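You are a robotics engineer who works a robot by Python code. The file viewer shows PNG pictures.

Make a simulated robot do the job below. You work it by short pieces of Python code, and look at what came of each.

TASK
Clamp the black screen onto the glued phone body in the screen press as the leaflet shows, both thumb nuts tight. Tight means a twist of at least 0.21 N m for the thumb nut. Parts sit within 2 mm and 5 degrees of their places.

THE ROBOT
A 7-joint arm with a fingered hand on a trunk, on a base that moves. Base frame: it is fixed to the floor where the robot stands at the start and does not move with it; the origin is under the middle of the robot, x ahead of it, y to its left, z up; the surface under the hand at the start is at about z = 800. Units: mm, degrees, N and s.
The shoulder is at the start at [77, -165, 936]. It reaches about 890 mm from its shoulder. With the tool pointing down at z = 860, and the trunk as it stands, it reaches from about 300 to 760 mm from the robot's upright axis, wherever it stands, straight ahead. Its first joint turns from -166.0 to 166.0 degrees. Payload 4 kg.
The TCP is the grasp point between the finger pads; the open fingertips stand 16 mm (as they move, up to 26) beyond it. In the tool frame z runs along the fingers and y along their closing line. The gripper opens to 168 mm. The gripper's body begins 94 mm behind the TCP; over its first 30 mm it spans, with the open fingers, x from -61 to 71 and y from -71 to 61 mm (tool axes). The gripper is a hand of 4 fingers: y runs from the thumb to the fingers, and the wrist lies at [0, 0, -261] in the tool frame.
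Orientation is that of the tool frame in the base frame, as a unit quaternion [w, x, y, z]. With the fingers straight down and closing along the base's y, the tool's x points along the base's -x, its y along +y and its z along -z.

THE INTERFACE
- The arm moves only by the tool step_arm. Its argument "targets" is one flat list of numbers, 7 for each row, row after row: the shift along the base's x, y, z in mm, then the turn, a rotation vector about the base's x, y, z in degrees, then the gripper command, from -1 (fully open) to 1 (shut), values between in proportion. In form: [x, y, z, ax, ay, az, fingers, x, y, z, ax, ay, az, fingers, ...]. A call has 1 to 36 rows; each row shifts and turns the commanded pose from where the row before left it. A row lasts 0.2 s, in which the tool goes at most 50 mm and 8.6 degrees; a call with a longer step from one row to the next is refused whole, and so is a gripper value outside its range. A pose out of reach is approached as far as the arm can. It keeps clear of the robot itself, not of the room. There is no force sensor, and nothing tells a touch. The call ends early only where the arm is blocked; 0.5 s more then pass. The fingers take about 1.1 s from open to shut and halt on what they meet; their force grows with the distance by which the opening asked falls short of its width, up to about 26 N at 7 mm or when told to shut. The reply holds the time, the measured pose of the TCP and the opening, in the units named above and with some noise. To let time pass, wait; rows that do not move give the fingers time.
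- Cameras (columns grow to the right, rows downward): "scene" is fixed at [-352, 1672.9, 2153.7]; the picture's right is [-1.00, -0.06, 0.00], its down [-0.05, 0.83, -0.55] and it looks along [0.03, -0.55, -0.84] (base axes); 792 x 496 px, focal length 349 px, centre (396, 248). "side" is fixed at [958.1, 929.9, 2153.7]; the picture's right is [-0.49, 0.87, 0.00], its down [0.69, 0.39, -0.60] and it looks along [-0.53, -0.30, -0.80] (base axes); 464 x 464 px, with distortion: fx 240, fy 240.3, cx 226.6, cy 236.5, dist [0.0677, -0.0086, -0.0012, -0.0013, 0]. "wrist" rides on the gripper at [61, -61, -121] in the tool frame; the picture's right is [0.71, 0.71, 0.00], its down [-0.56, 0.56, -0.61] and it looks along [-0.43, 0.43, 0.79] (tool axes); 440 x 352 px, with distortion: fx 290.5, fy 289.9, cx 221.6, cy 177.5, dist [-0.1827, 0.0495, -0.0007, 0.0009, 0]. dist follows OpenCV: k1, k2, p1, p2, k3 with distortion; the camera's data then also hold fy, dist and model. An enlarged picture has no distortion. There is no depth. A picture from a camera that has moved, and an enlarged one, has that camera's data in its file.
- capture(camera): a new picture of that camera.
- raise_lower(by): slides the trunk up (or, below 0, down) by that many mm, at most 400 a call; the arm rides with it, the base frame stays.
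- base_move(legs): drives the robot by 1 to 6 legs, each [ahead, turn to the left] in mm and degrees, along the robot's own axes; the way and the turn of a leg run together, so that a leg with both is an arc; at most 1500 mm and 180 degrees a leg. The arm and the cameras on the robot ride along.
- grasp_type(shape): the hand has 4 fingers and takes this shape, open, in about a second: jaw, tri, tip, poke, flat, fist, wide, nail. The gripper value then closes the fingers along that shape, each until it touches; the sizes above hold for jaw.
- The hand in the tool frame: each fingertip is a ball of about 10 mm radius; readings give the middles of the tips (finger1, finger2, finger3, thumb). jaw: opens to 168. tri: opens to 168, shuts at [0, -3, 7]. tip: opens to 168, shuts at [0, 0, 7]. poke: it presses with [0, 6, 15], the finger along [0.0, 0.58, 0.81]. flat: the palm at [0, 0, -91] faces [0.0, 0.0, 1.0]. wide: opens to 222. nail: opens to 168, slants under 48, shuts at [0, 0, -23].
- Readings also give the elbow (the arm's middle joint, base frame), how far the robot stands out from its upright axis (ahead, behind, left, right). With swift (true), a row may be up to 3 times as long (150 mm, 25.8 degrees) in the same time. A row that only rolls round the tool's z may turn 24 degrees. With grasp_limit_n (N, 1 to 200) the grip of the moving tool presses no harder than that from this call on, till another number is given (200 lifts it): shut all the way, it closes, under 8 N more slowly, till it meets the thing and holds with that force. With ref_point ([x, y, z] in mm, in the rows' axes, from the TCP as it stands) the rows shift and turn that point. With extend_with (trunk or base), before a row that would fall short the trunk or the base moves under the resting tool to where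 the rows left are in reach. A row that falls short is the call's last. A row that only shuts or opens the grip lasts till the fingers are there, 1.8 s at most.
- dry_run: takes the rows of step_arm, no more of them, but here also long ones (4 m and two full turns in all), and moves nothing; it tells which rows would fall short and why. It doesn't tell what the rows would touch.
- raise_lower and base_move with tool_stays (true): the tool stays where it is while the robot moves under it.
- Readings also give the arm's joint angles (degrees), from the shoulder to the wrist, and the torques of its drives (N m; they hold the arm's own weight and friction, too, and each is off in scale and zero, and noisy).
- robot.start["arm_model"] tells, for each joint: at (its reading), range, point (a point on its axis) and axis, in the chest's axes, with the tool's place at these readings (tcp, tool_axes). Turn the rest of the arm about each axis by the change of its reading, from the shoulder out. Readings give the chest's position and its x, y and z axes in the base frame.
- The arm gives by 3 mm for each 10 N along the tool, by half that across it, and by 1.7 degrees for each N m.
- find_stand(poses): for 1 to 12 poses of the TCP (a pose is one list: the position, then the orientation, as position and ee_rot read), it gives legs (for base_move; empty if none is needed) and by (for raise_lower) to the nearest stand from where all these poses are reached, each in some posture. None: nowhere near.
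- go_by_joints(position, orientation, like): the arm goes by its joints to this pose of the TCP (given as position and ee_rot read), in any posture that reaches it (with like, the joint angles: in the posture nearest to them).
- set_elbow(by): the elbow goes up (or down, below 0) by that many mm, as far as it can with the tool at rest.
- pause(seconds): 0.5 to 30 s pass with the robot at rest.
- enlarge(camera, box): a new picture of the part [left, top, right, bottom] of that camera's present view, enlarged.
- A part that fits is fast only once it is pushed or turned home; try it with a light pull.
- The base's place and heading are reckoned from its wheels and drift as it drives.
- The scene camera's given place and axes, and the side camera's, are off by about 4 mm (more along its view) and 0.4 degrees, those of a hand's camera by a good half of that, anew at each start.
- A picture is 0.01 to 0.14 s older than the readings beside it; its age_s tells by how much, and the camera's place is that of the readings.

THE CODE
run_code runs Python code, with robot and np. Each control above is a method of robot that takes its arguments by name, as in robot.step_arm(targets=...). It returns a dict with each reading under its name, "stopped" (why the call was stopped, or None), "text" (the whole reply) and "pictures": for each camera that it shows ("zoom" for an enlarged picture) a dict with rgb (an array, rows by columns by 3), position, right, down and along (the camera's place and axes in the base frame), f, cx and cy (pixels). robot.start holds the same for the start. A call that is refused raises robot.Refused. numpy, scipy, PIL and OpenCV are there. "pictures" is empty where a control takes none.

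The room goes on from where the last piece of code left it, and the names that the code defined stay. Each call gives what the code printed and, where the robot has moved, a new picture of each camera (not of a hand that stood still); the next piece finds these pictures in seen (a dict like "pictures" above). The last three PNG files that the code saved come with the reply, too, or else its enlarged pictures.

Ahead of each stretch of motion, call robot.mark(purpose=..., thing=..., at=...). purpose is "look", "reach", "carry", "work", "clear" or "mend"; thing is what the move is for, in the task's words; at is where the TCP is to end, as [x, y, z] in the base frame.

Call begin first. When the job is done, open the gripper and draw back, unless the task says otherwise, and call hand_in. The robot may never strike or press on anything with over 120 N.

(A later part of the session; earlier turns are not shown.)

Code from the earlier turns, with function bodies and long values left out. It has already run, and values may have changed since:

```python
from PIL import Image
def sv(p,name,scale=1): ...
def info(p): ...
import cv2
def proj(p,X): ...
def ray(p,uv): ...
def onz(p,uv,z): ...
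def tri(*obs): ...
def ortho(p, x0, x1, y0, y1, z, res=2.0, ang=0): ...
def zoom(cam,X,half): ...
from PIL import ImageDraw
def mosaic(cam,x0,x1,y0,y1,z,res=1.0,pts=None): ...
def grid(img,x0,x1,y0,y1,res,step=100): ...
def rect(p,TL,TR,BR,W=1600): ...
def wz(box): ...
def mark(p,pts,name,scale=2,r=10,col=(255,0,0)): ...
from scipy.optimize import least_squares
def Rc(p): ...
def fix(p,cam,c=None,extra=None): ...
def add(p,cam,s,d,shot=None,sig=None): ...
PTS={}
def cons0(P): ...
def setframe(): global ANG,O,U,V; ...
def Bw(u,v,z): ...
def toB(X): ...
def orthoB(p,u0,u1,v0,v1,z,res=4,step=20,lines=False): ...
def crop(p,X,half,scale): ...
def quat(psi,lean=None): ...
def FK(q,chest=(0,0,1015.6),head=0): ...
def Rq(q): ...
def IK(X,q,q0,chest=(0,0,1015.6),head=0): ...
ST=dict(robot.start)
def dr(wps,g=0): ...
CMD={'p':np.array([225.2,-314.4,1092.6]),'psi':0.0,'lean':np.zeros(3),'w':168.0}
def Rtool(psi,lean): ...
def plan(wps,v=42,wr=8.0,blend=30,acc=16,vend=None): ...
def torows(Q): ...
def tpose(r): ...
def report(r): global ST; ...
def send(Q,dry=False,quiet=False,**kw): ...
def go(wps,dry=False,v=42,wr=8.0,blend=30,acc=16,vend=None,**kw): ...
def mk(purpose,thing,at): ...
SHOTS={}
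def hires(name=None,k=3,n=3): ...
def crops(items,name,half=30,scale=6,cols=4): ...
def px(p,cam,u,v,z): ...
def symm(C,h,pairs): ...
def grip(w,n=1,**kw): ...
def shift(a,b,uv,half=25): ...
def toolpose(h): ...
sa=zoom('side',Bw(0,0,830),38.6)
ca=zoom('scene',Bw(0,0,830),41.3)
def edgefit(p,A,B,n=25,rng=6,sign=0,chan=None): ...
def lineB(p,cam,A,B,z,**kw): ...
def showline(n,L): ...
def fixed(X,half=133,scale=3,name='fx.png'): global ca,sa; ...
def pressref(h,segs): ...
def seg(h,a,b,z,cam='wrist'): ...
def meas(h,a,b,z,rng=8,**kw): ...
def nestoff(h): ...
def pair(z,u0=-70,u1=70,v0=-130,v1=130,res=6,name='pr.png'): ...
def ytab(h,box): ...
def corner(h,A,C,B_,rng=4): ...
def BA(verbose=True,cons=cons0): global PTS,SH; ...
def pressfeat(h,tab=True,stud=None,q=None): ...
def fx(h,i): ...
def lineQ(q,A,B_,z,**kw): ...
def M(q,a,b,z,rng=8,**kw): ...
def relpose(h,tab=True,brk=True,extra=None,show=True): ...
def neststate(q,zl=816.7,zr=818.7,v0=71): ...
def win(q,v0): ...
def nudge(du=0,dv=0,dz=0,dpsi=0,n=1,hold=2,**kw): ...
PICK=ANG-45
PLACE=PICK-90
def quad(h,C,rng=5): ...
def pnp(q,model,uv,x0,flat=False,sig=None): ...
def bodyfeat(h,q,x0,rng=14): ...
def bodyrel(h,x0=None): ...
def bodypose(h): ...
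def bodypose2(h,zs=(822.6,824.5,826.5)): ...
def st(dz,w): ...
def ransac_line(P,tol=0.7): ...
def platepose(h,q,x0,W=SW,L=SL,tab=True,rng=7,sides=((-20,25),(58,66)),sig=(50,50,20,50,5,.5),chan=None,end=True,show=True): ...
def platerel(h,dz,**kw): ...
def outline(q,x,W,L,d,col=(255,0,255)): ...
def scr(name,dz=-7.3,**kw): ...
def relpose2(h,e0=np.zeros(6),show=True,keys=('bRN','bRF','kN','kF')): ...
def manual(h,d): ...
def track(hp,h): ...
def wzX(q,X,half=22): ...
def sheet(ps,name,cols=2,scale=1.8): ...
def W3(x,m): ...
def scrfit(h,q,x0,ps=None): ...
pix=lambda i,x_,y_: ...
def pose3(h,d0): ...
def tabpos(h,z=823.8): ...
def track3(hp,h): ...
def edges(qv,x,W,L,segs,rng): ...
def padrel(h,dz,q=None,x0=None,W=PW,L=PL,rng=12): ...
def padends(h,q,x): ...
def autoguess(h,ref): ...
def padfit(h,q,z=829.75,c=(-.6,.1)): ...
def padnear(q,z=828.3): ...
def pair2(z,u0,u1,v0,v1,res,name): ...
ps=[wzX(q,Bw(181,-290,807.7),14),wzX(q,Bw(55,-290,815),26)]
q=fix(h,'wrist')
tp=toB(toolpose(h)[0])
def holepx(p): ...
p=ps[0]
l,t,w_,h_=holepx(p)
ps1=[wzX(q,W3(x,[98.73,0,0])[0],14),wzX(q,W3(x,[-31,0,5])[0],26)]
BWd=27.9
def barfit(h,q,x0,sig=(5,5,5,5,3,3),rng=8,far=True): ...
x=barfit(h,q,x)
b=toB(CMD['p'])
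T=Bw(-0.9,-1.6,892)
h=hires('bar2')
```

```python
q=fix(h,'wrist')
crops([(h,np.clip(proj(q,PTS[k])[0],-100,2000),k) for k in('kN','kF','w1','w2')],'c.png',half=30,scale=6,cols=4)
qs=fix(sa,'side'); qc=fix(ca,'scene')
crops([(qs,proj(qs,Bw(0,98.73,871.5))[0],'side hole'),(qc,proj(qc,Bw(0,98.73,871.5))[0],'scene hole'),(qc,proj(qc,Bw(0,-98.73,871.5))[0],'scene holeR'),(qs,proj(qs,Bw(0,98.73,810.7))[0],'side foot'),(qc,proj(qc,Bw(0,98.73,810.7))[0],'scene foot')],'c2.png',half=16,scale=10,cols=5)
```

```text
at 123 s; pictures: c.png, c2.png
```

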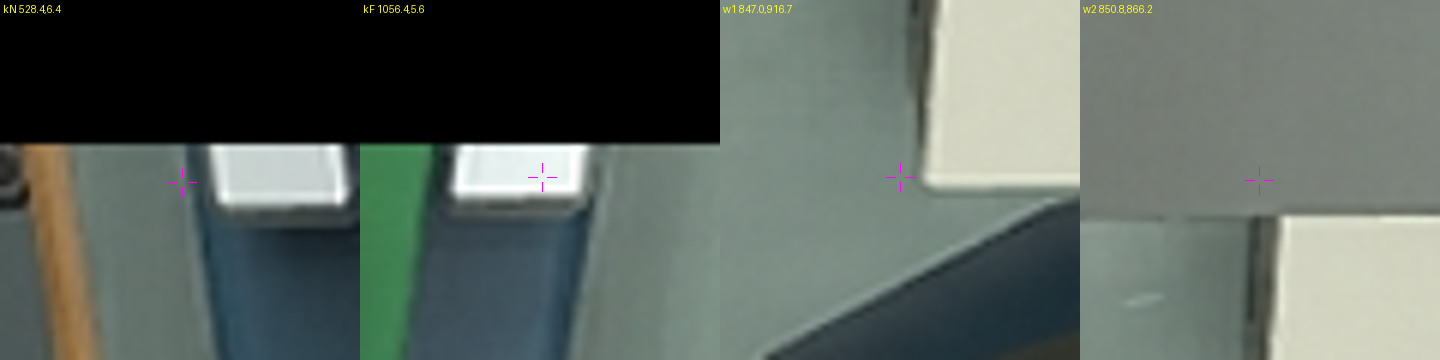

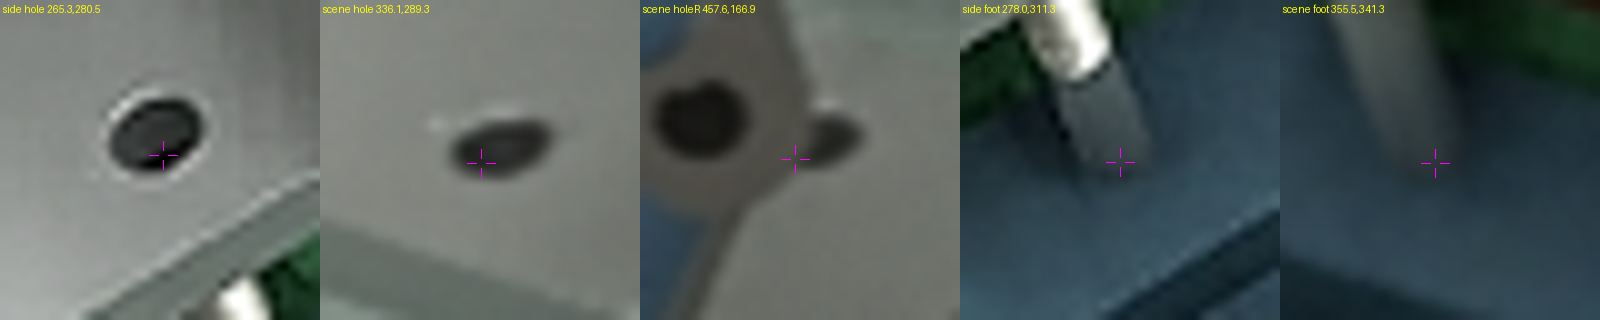

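```python
e=manual(h,dict(kN=(534,10.7),kF=(1063,9.6),w1=(850.8,918.4))); q=fix(h,'wrist',None,e); h['q']=q; h['tool']=tp=toB(toolpose(h)[0]+e[:3]); print(e.round(2),tp.round(2))
x=barfit(h,q,[tp[0]-.15,tp[1]+1.8,tp[2]-18.7,-90,0,0],far=False); print('rel',(x[:3]-tp).round(2))
X,res=tri((qs,(265.3-.7,280.5-2.3)),(qc,(336.1+1.9,289.3-1.6))); print('left hole by the fixed cameras',toB(X).round(2),res)
for z in(871,872,873): print(z,toB(onz(qs,(264.6,278.2),z)).round(2),toB(onz(qc,(338,287.7),z)).round(2),toB(onz(qc,(457.6+1.9,166.9-1.8),z)).round(2))
```

```text
[-0.67  0.88 -0.52  0.02  0.04 -0.05] [ -0.04  -2.18 890.5 ]
bar [ -0.14  -0.86 870.75] ypr [-89.94  -1.11  -0.44] res [-0.1, 0.0, -0.2, -0.0] [ 0.1 -3.4]
  holes [ -0.24  97.85 868.84] [ -0.04 -99.57 872.67]
rel [ -0.1    1.32 -19.75]
left hole by the fixed cameras [ -0.74  96.4  872.12] [0.2050615204536869, 0.20506152045359485]
871 [ -0.95  95.34 871.  ] [  0.29  95.68 871.  ] [   0.38 -102.36  871.  ]
872 [ -0.8   96.07 872.  ] [ -0.72  96.57 872.  ] [  -0.63 -101.32  872.  ]
873 [ -0.65  96.79 873.  ] [ -1.73  97.45 873.  ] [  -1.64 -100.28  873.  ]
at 123 s; pictures: 940_zoom.png
```

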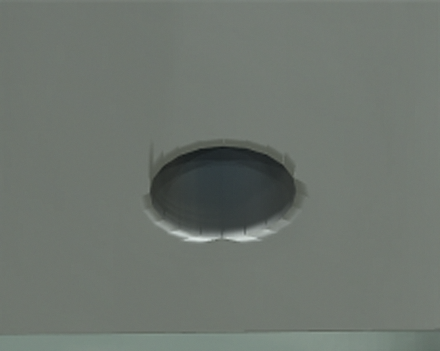

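```python
ims=[orthoB(qs,-45,45,10,135,871.7,7,5),orthoB(qc,-45,45,10,135,871.7,7,5),orthoB(qs,-58,58,50,140,815.2,7,5),orthoB(qc,-58,58,50,140,815.2,7,5)]
o=Image.new('RGB',(ims[0].width*2,ims[0].height+ims[2].height))
o.paste(ims[0],(0,0));o.paste(ims[1],(ims[0].width,0));o.paste(ims[2],(0,ims[0].height));o.paste(ims[3],(ims[0].width,ims[0].height)); o.save('pr.png')
for k in('bLF','bLN','kF','kN','scrL'): print(k,toB(PTS[k]).round(2))
crops([(c_,proj(c_,PTS[k])[0],k) for c_ in(qs,qc) for k in('bLF','bLN','kF','kN','scrL')],'c2.png',half=14,scale=11,cols=5)
```

```text
bLF [ 49.36 114.57 810.68]
bLN [-52.   113.88 810.69]
kF [ 48.89  69.66 815.16]
kN [-48.83  69.47 815.17]
scrL [ -0.46 126.89 804.25]
at 123 s; pictures: pr.png, c2.png
```

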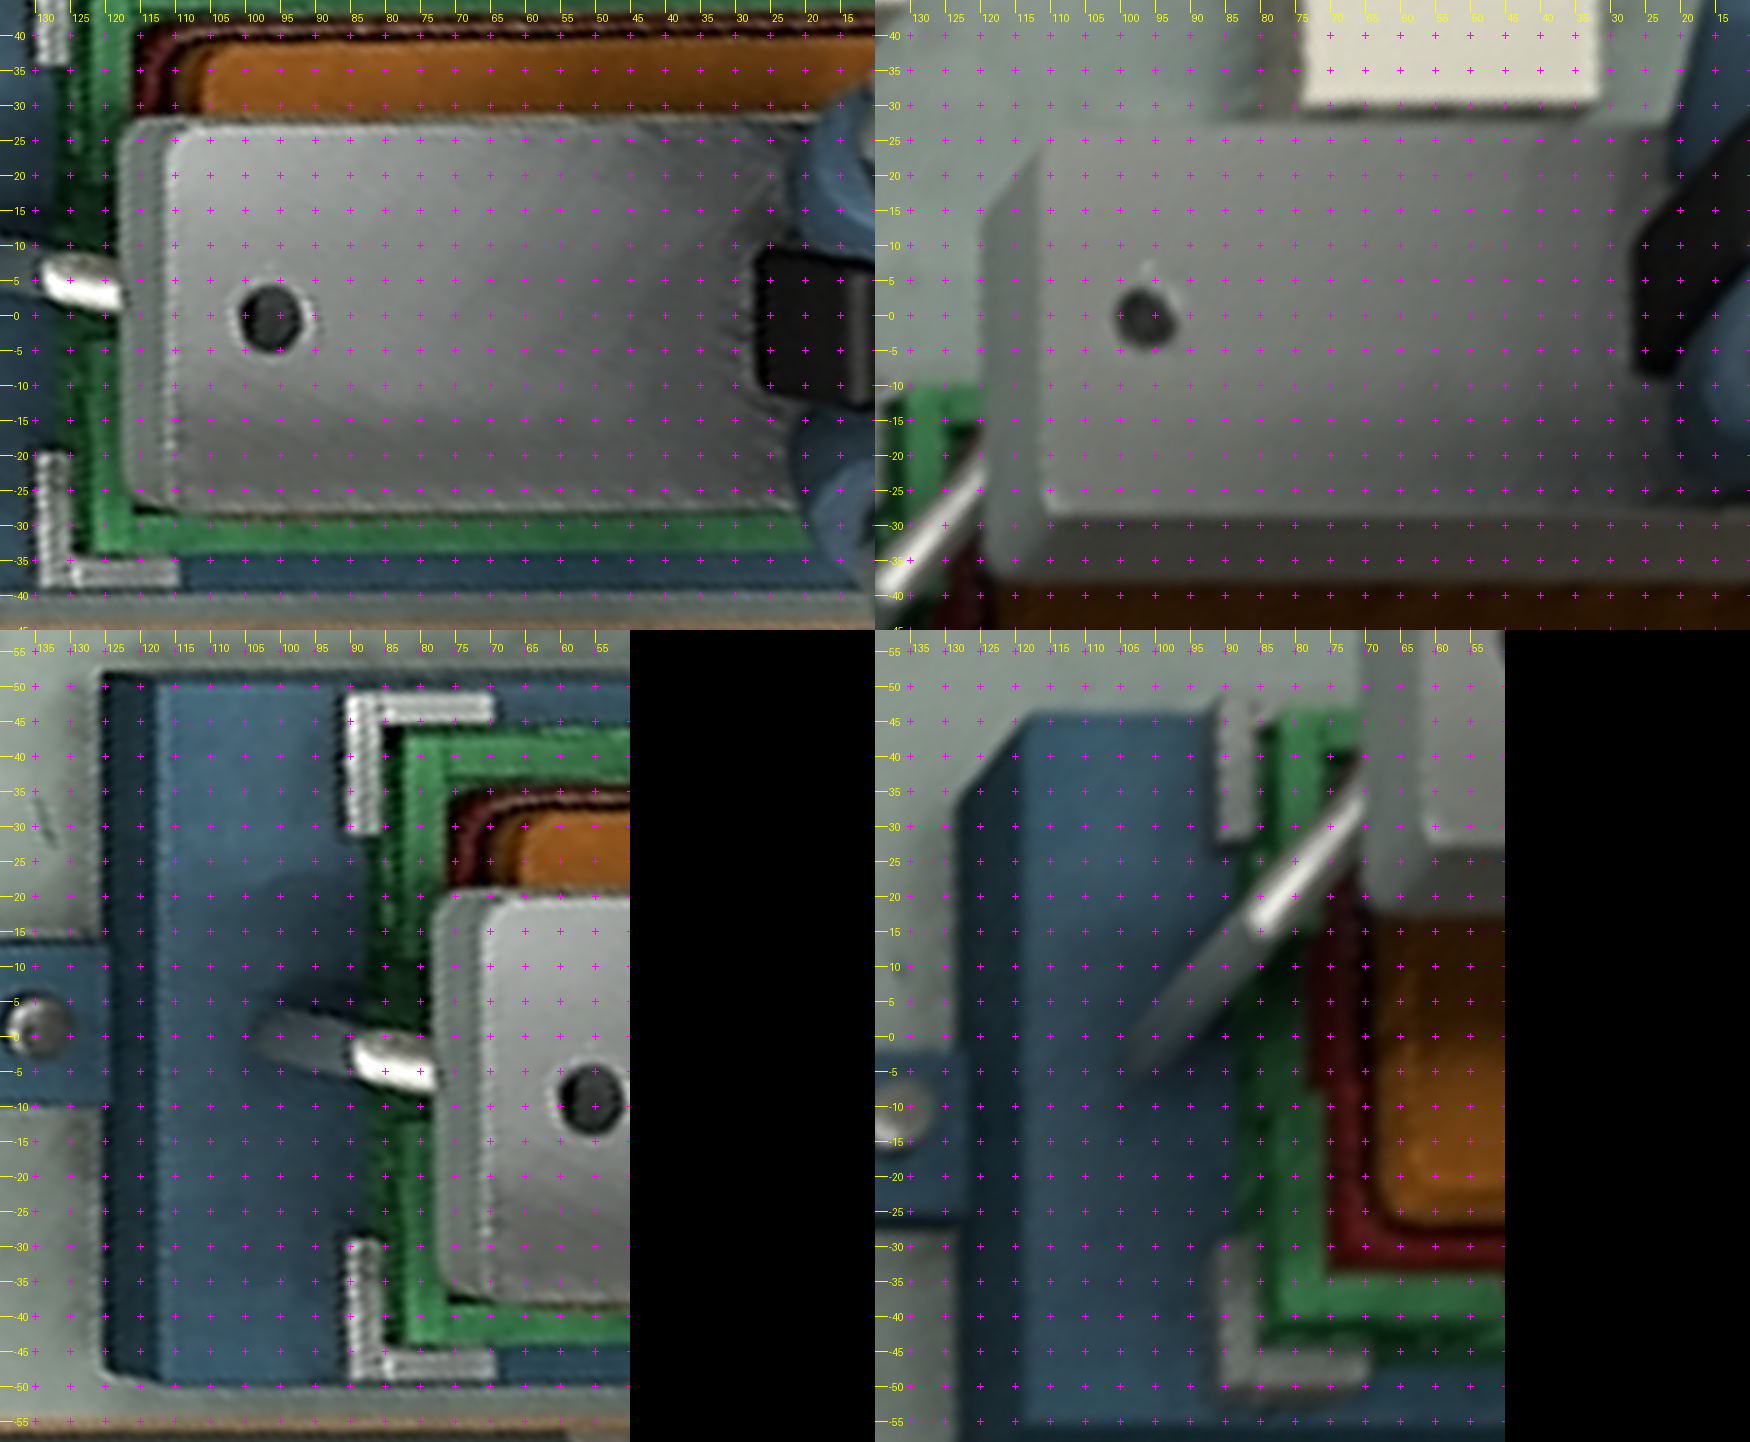

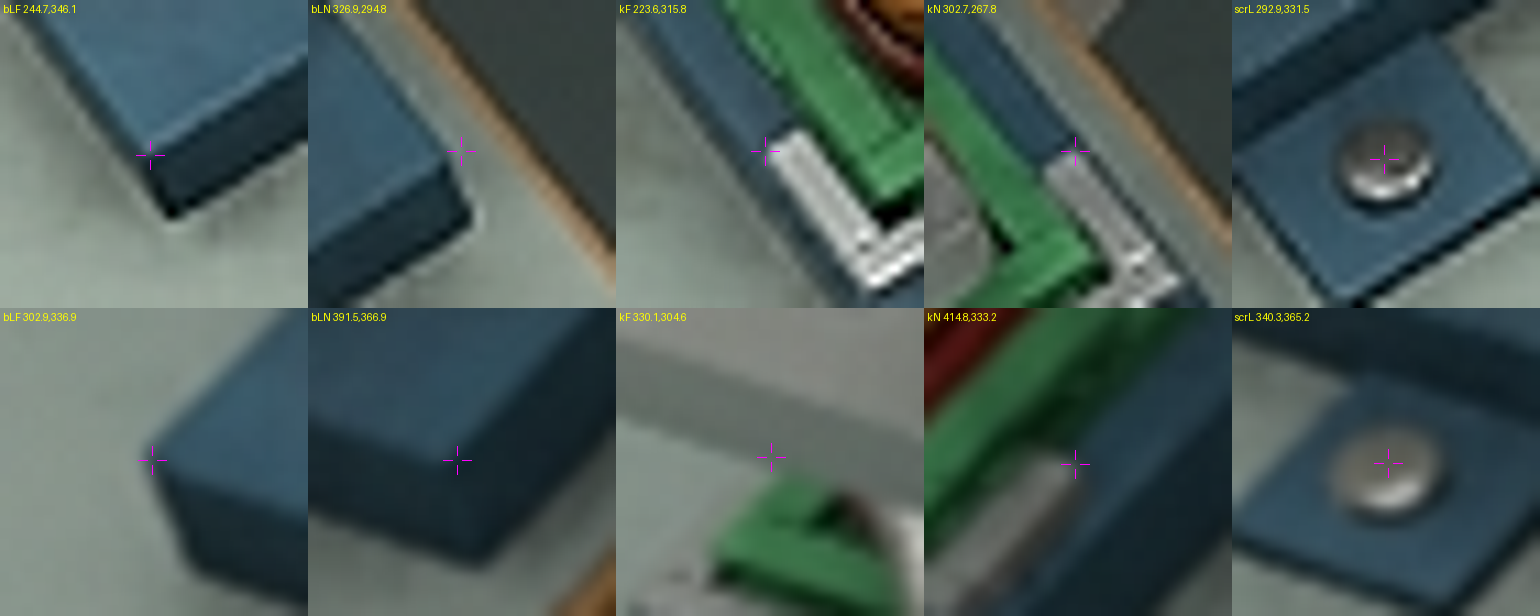

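```python
print(toB(q['position']).round(2),np.degrees(np.arccos(-q['along'][2])))
for z in(870,871,872): print(z,toB(onz(q,(800,345),z)).round(2),toB(onz(q,(794,837.5),z)).round(2),toB(onz(q,(794,872),z)).round(2),[toB(onz(q,p_,z)).round(2)[0] for p_ in[(596,60),(1005,60),(686,855),(902,855)]])
print(proj(q,W3(x,[[-30.85,0,0],[98.73,0,0],[113.5,0,0]])).round(1))
im=Image.fromarray(h['rgb']); d=ImageDraw.Draw(im); outline(q,x,BWd,113.5,d); outline(q,x,10.6,30.85,d); im.crop((560,0,1060,900)).resize((1000,1800)).save('h.png')
```

```text
[  -3.4    82.02 1009.21] 37.81599141129215
870 [ -0.09  27.24 870.  ] [   0.19 -103.29  870.  ] [   0.33 -118.11  870.  ] [np.float64(-28.53), np.float64(27.38), np.float64(-28.06), np.float64(28.58)]
871 [ -0.11  27.63 871.  ] [   0.16 -101.96  871.  ] [   0.31 -116.68  871.  ] [np.float64(-28.35), np.float64(27.16), np.float64(-27.88), np.float64(28.35)]
872 [ -0.14  28.02 872.  ] [   0.14 -100.63  872.  ] [   0.28 -115.24  872.  ] [np.float64(-28.17), np.float64(26.93), np.float64(-27.7), np.float64(28.12)]
[[799.7 329. ]
 [793.4 837.1]
 [792.9 873.1]]
at 123 s; pictures: h.png
```

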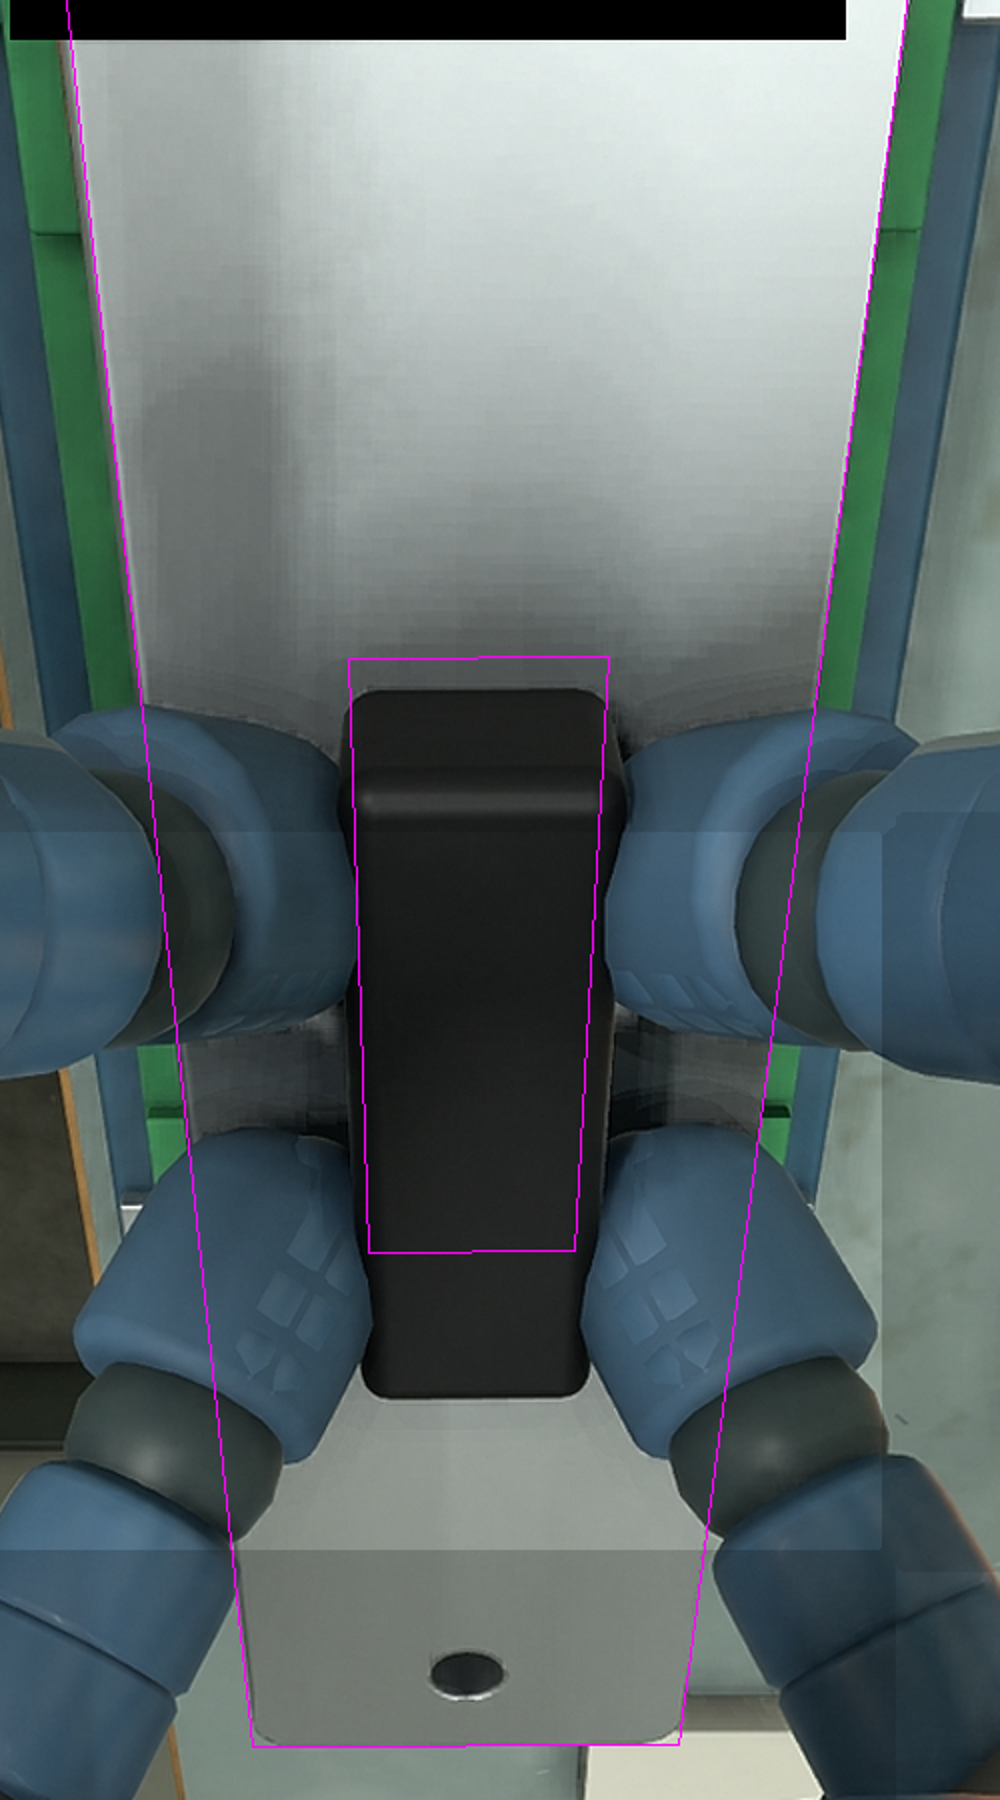

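```python
nudge(du=0.3,dv=2.4,dz=-3.8,dpsi=-0.25,n=3,hold=1)
h=hires('bar3'); q=fix(h,'wrist'); fixed(Bw(0,0,850),half=150); qs=fix(sa,'side'); qc=fix(ca,'scene')
def darkc(p,uv,r=7):
    u,v=int(round(uv[0])),int(round(uv[1])); g=p['rgb'][v-r:v+r+1,u-r:u+r+1].astype(float).sum(2); wgt=np.clip(.8*np.percentile(g,70)-g,0,None); yy,xx=np.mgrid[-r:r+1,-r:r+1]
    return np.array([u+.5+(wgt*xx).sum()/wgt.sum(),v+.5+(wgt*yy).sum()/wgt.sum()])
def lefthole(z):
    a=darkc(qs,proj(qs,Bw(0,98.73,z))[0],8); b=darkc(qc,proj(qc,Bw(0,98.73,z))[0],8); X,res=tri((qs,a),(qc,b)); print('left hole',toB(X).round(2),np.round(res,2)); return toB(X)
lefthole(868)
crops([(h,np.clip(proj(q,PTS[k])[0],-100,2000),k) for k in('kN','kF','w1','w2')],'c.png',half=30,scale=6,cols=4)
```

```text
t 123.9 stop None | B [  0.6   0.7 887.7] err [ 1.2 -0.1 -0.5] psi -156.82 / -157.01 lean [ 0.11  0.02 -0.  ] w 37.2
  q [33.6, -68.1, -8.8, 133.2, -0.1, 55.5, 101.4] tau [0.1, -0.11, -7.22, -6.73, 0.04, 0.04, -0.02] chest [0.0, -0.5, 1017.5]
  tips [[24.7, 0.3, 4.9], [-0.3, 24.4, 5.6], [-23.9, 0.3, 5.0], [0.0, -24.6, 4.6]]
left hole [  0.65  98.79 868.02] [0.05 0.05]
at 124 s; pictures: scene, wrist, side, fx.png, c.png
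```

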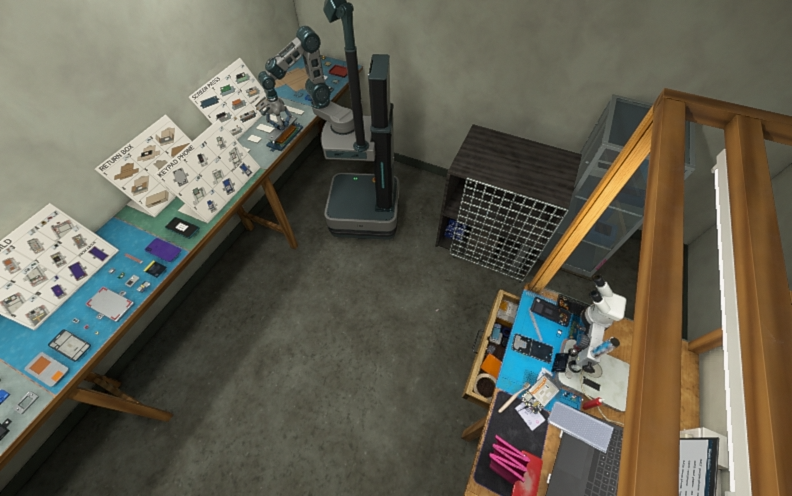

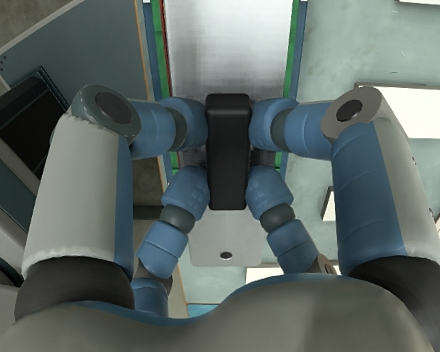

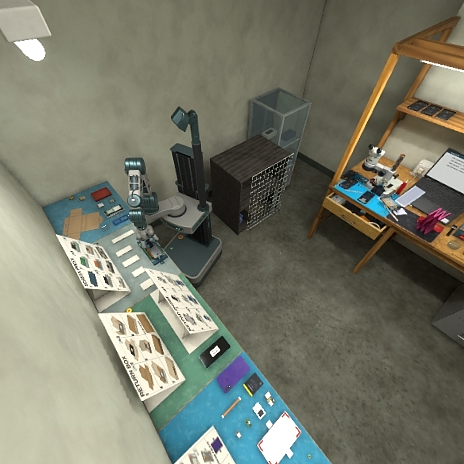

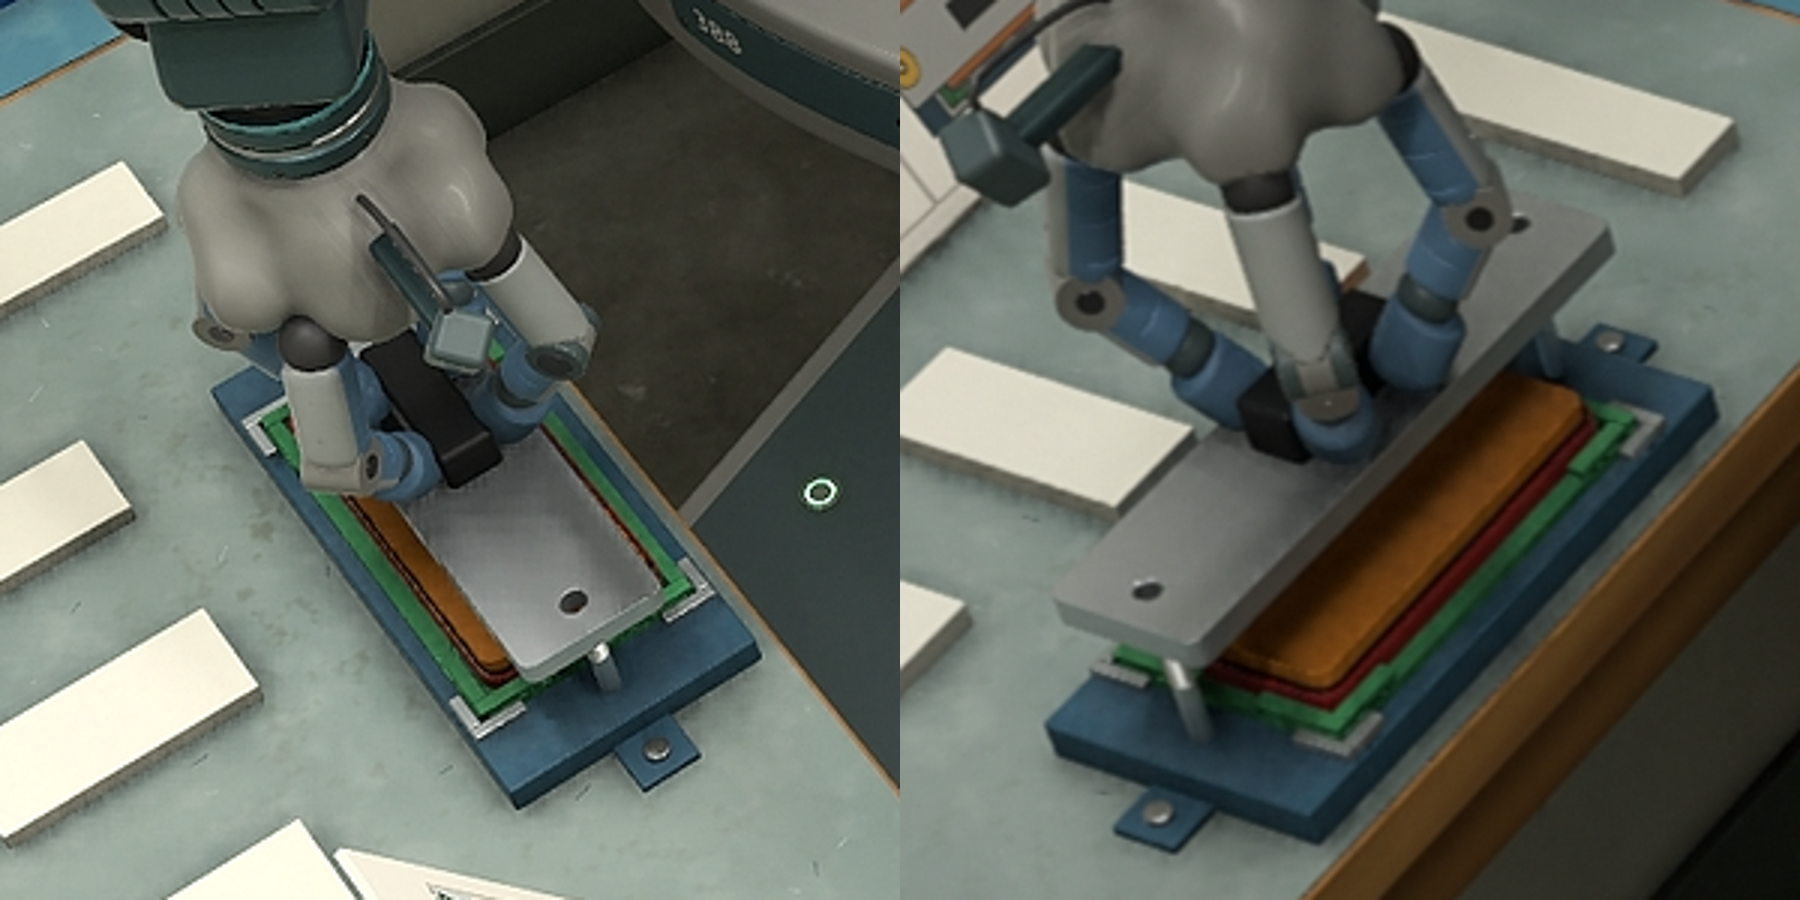

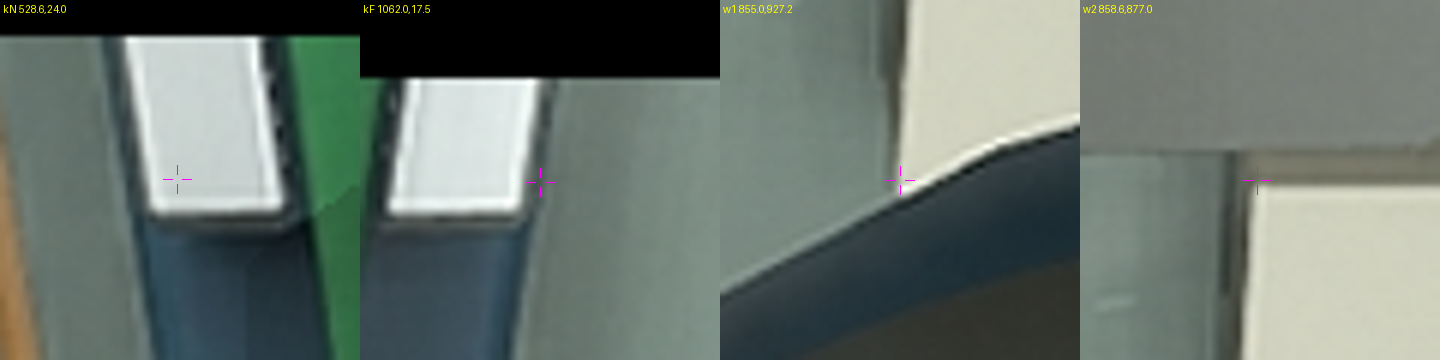

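```python
e=manual(h,dict(kN=(524.2,30.0),kF=(1058.6,23.2),w2=(857.8,877.8))); q=fix(h,'wrist',None,e); h['q']=q; h['tool']=tp=toB(toolpose(h)[0]+e[:3]); print(e.round(2),tp.round(2))
for z in(867.5,868): print(z,toB(onz(q,(800,345),z)).round(2),toB(onz(q,(793.7,837.5),z)).round(2),[toB(onz(q,p_,z)).round(2)[0] for p_ in[(596,60),(1005,60),(686,855),(902,855)]])
print(shift(SHOTS['bar2'],h,(794,837),20),shift(SHOTS['bar2'],h,(800,370),20))
```

```text
[ 0.91  0.69 -0.43 -0.06 -0.01 -0.05] [  0.35   0.2  886.96]
867.5 [  0.75  29.89 867.5 ] [ -0.18 -99.8  867.5 ] [np.float64(-27.13), np.float64(28.38), np.float64(-28.21), np.float64(28.05)]
868 [  0.74  30.09 868.  ] [ -0.18 -99.13 868.  ] [np.float64(-27.04), np.float64(28.27), np.float64(-28.12), np.float64(27.94)]
[0.03 0.09] [14  0]
at 124 s; pictures: none, as the robot has not moved
```

```python
nudge(du=-0.25,dz=-8,dpsi=0.15,n=5,hold=1)
h=hires('bar4'); print(shift(SHOTS['bar3'],h,(794,837),20)); fixed(Bw(0,0,850),half=150); qs=fix(sa,'side'); qc=fix(ca,'scene'); lefthole(860)
im=Image.fromarray(h['rgb']).crop((560,600,1060,950)).resize((1000,700)); im.save('h.png')
```

```text
t 125.6 stop None | B [  0.8   0.4 880. ] err [ 1.7 -0.4 -0.2] psi -156.82 / -156.86 lean [ 0.11  0.02 -0.  ] w 37.2
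  q [33.5, -68.0, -8.0, 134.2, -0.1, 53.8, 101.4] tau [0.04, -0.15, -7.55, -6.77, 0.01, 0.06, -0.03] chest [0.0, -0.5, 1017.5]
  tips [[24.7, 0.3, 4.9], [-0.3, 24.4, 5.6], [-23.9, 0.3, 5.0], [0.0, -24.6, 4.6]]
[0.13 0.19]
left hole [  0.55  98.18 860.33] [0.43 0.43]
at 126 s; pictures: scene, wrist, side, fx.png, h.png
```

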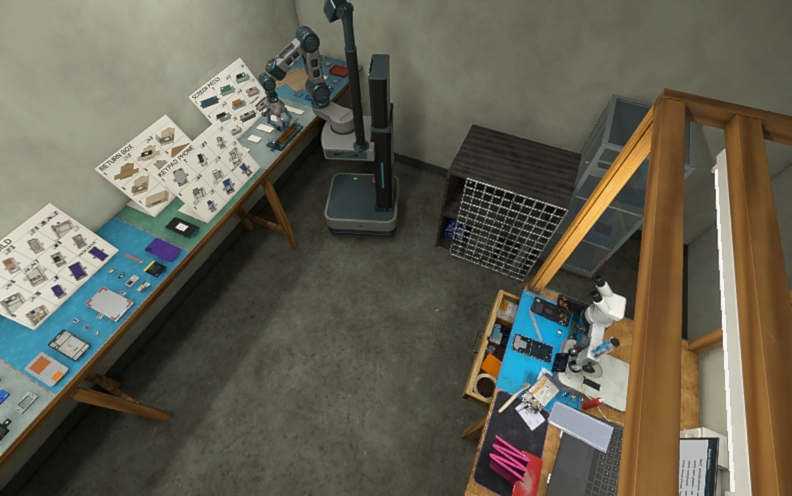

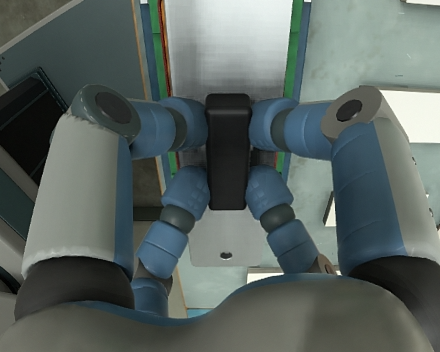

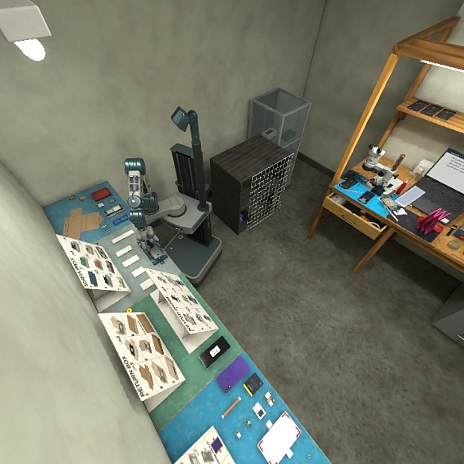

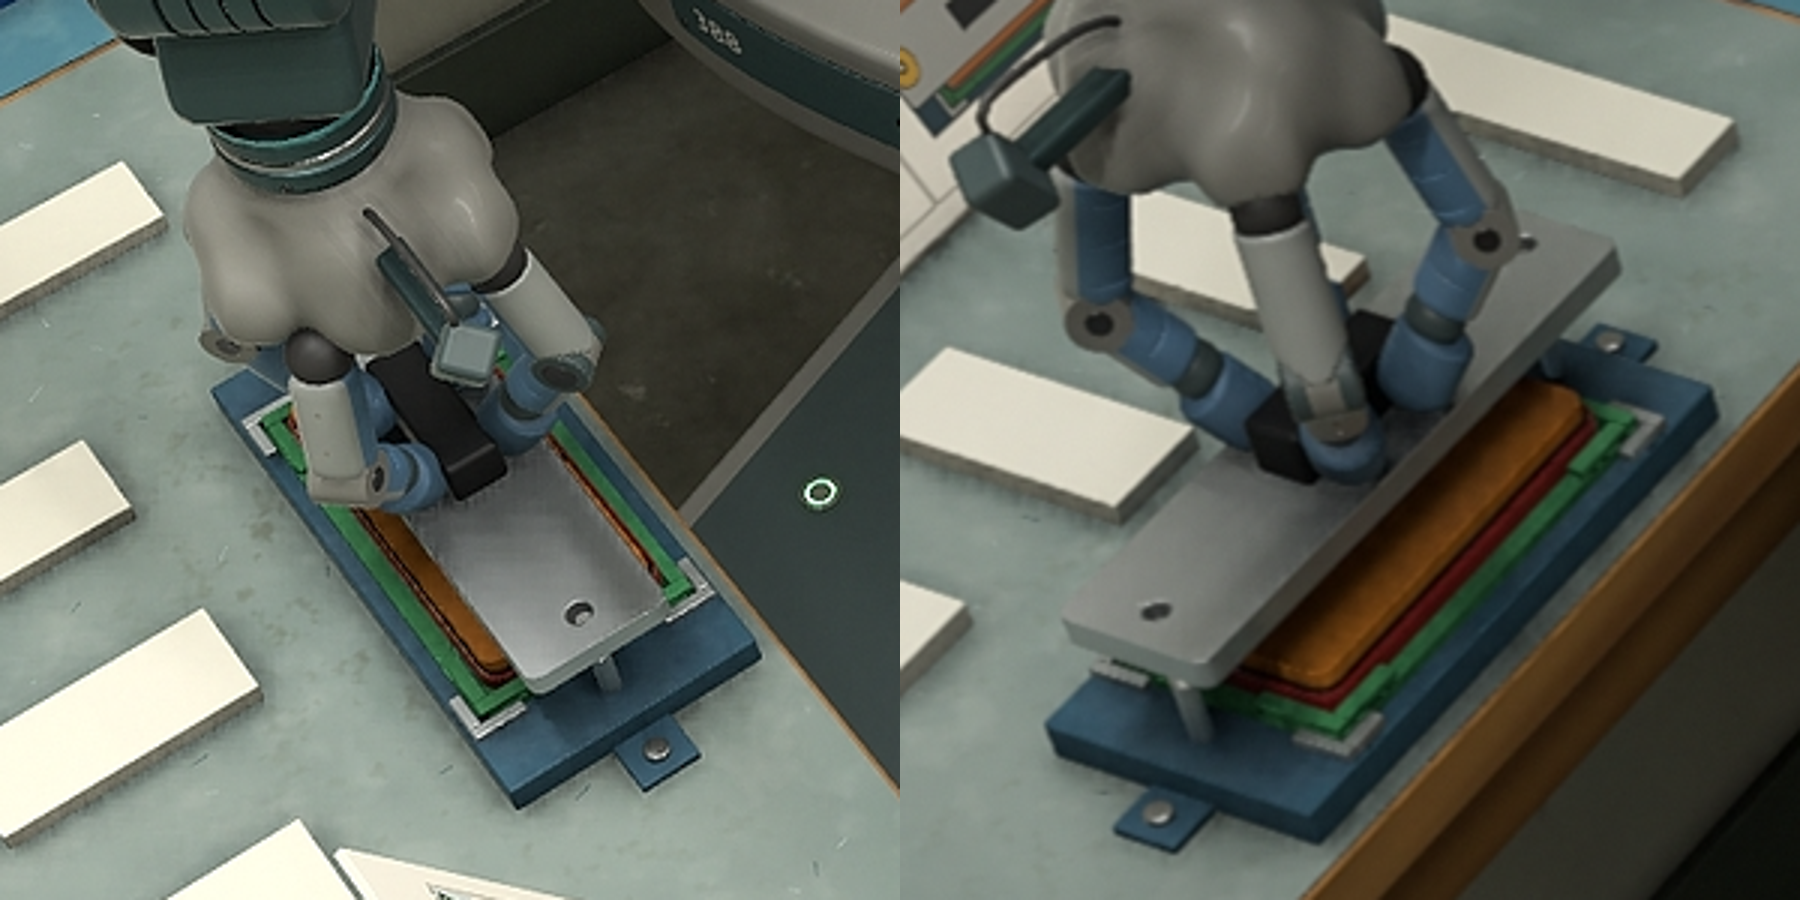

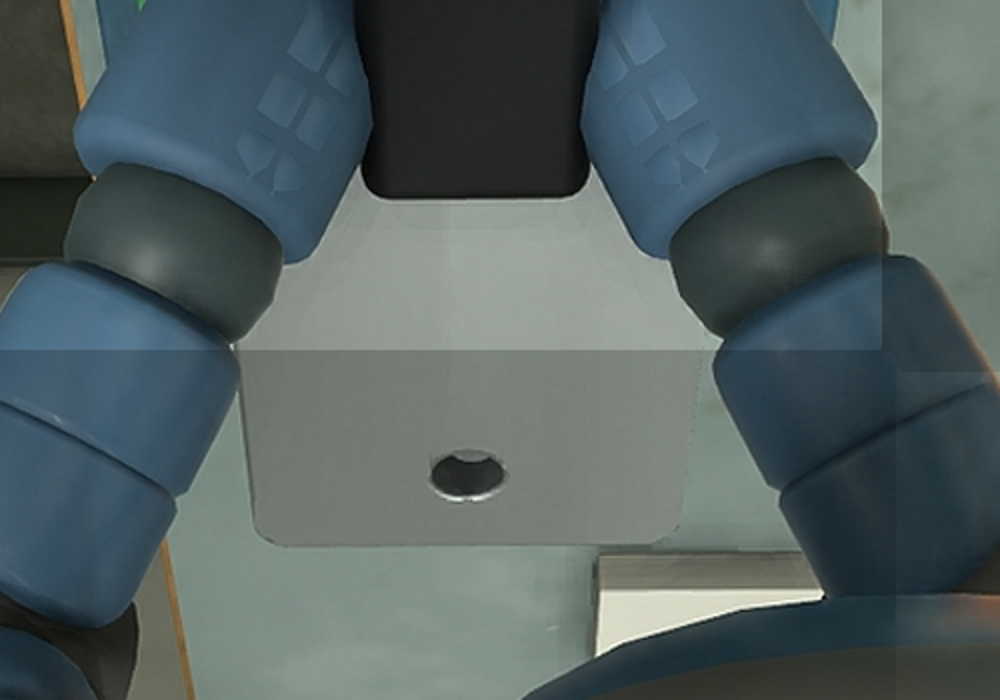

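```python
b=toB(CMD['p'])
r=go([dict(p=Bw(b[0],b[1],b[2]-21.6))],v=4.5,acc=2.5,vend=1.5)
h=hires('bar5'); print(shift(SHOTS['bar3'],h,(720,855),14),shift(SHOTS['bar3'],h,(800,680),20)); fixed(Bw(0,0,840),half=150); qs=fix(sa,'side'); qc=fix(ca,'scene'); sv(h,'h.png')
```

```text
t 127.5 stop None | B [  0.4  -0.3 859.4] err [ 1.3 -1.1  0.8] psi -156.82 / -156.86 lean [ 0.02 -0.11 -0.  ] w 36.9
  q [33.2, -67.6, -5.3, 136.3, -0.1, 48.9, 101.3] tau [-0.12, -0.05, -6.67, -5.72, 0.01, 0.02, 0.02] chest [-0.2, -0.5, 1017.5]
  tips [[24.7, 0.3, 4.9], [-0.3, 24.4, 5.6], [-23.9, 0.3, 5.0], [0.0, -24.6, 4.6]]
[ 14 -13] [-13.53   0.75]
at 127 s; pictures: scene, wrist, side, fx.png, h.png
```

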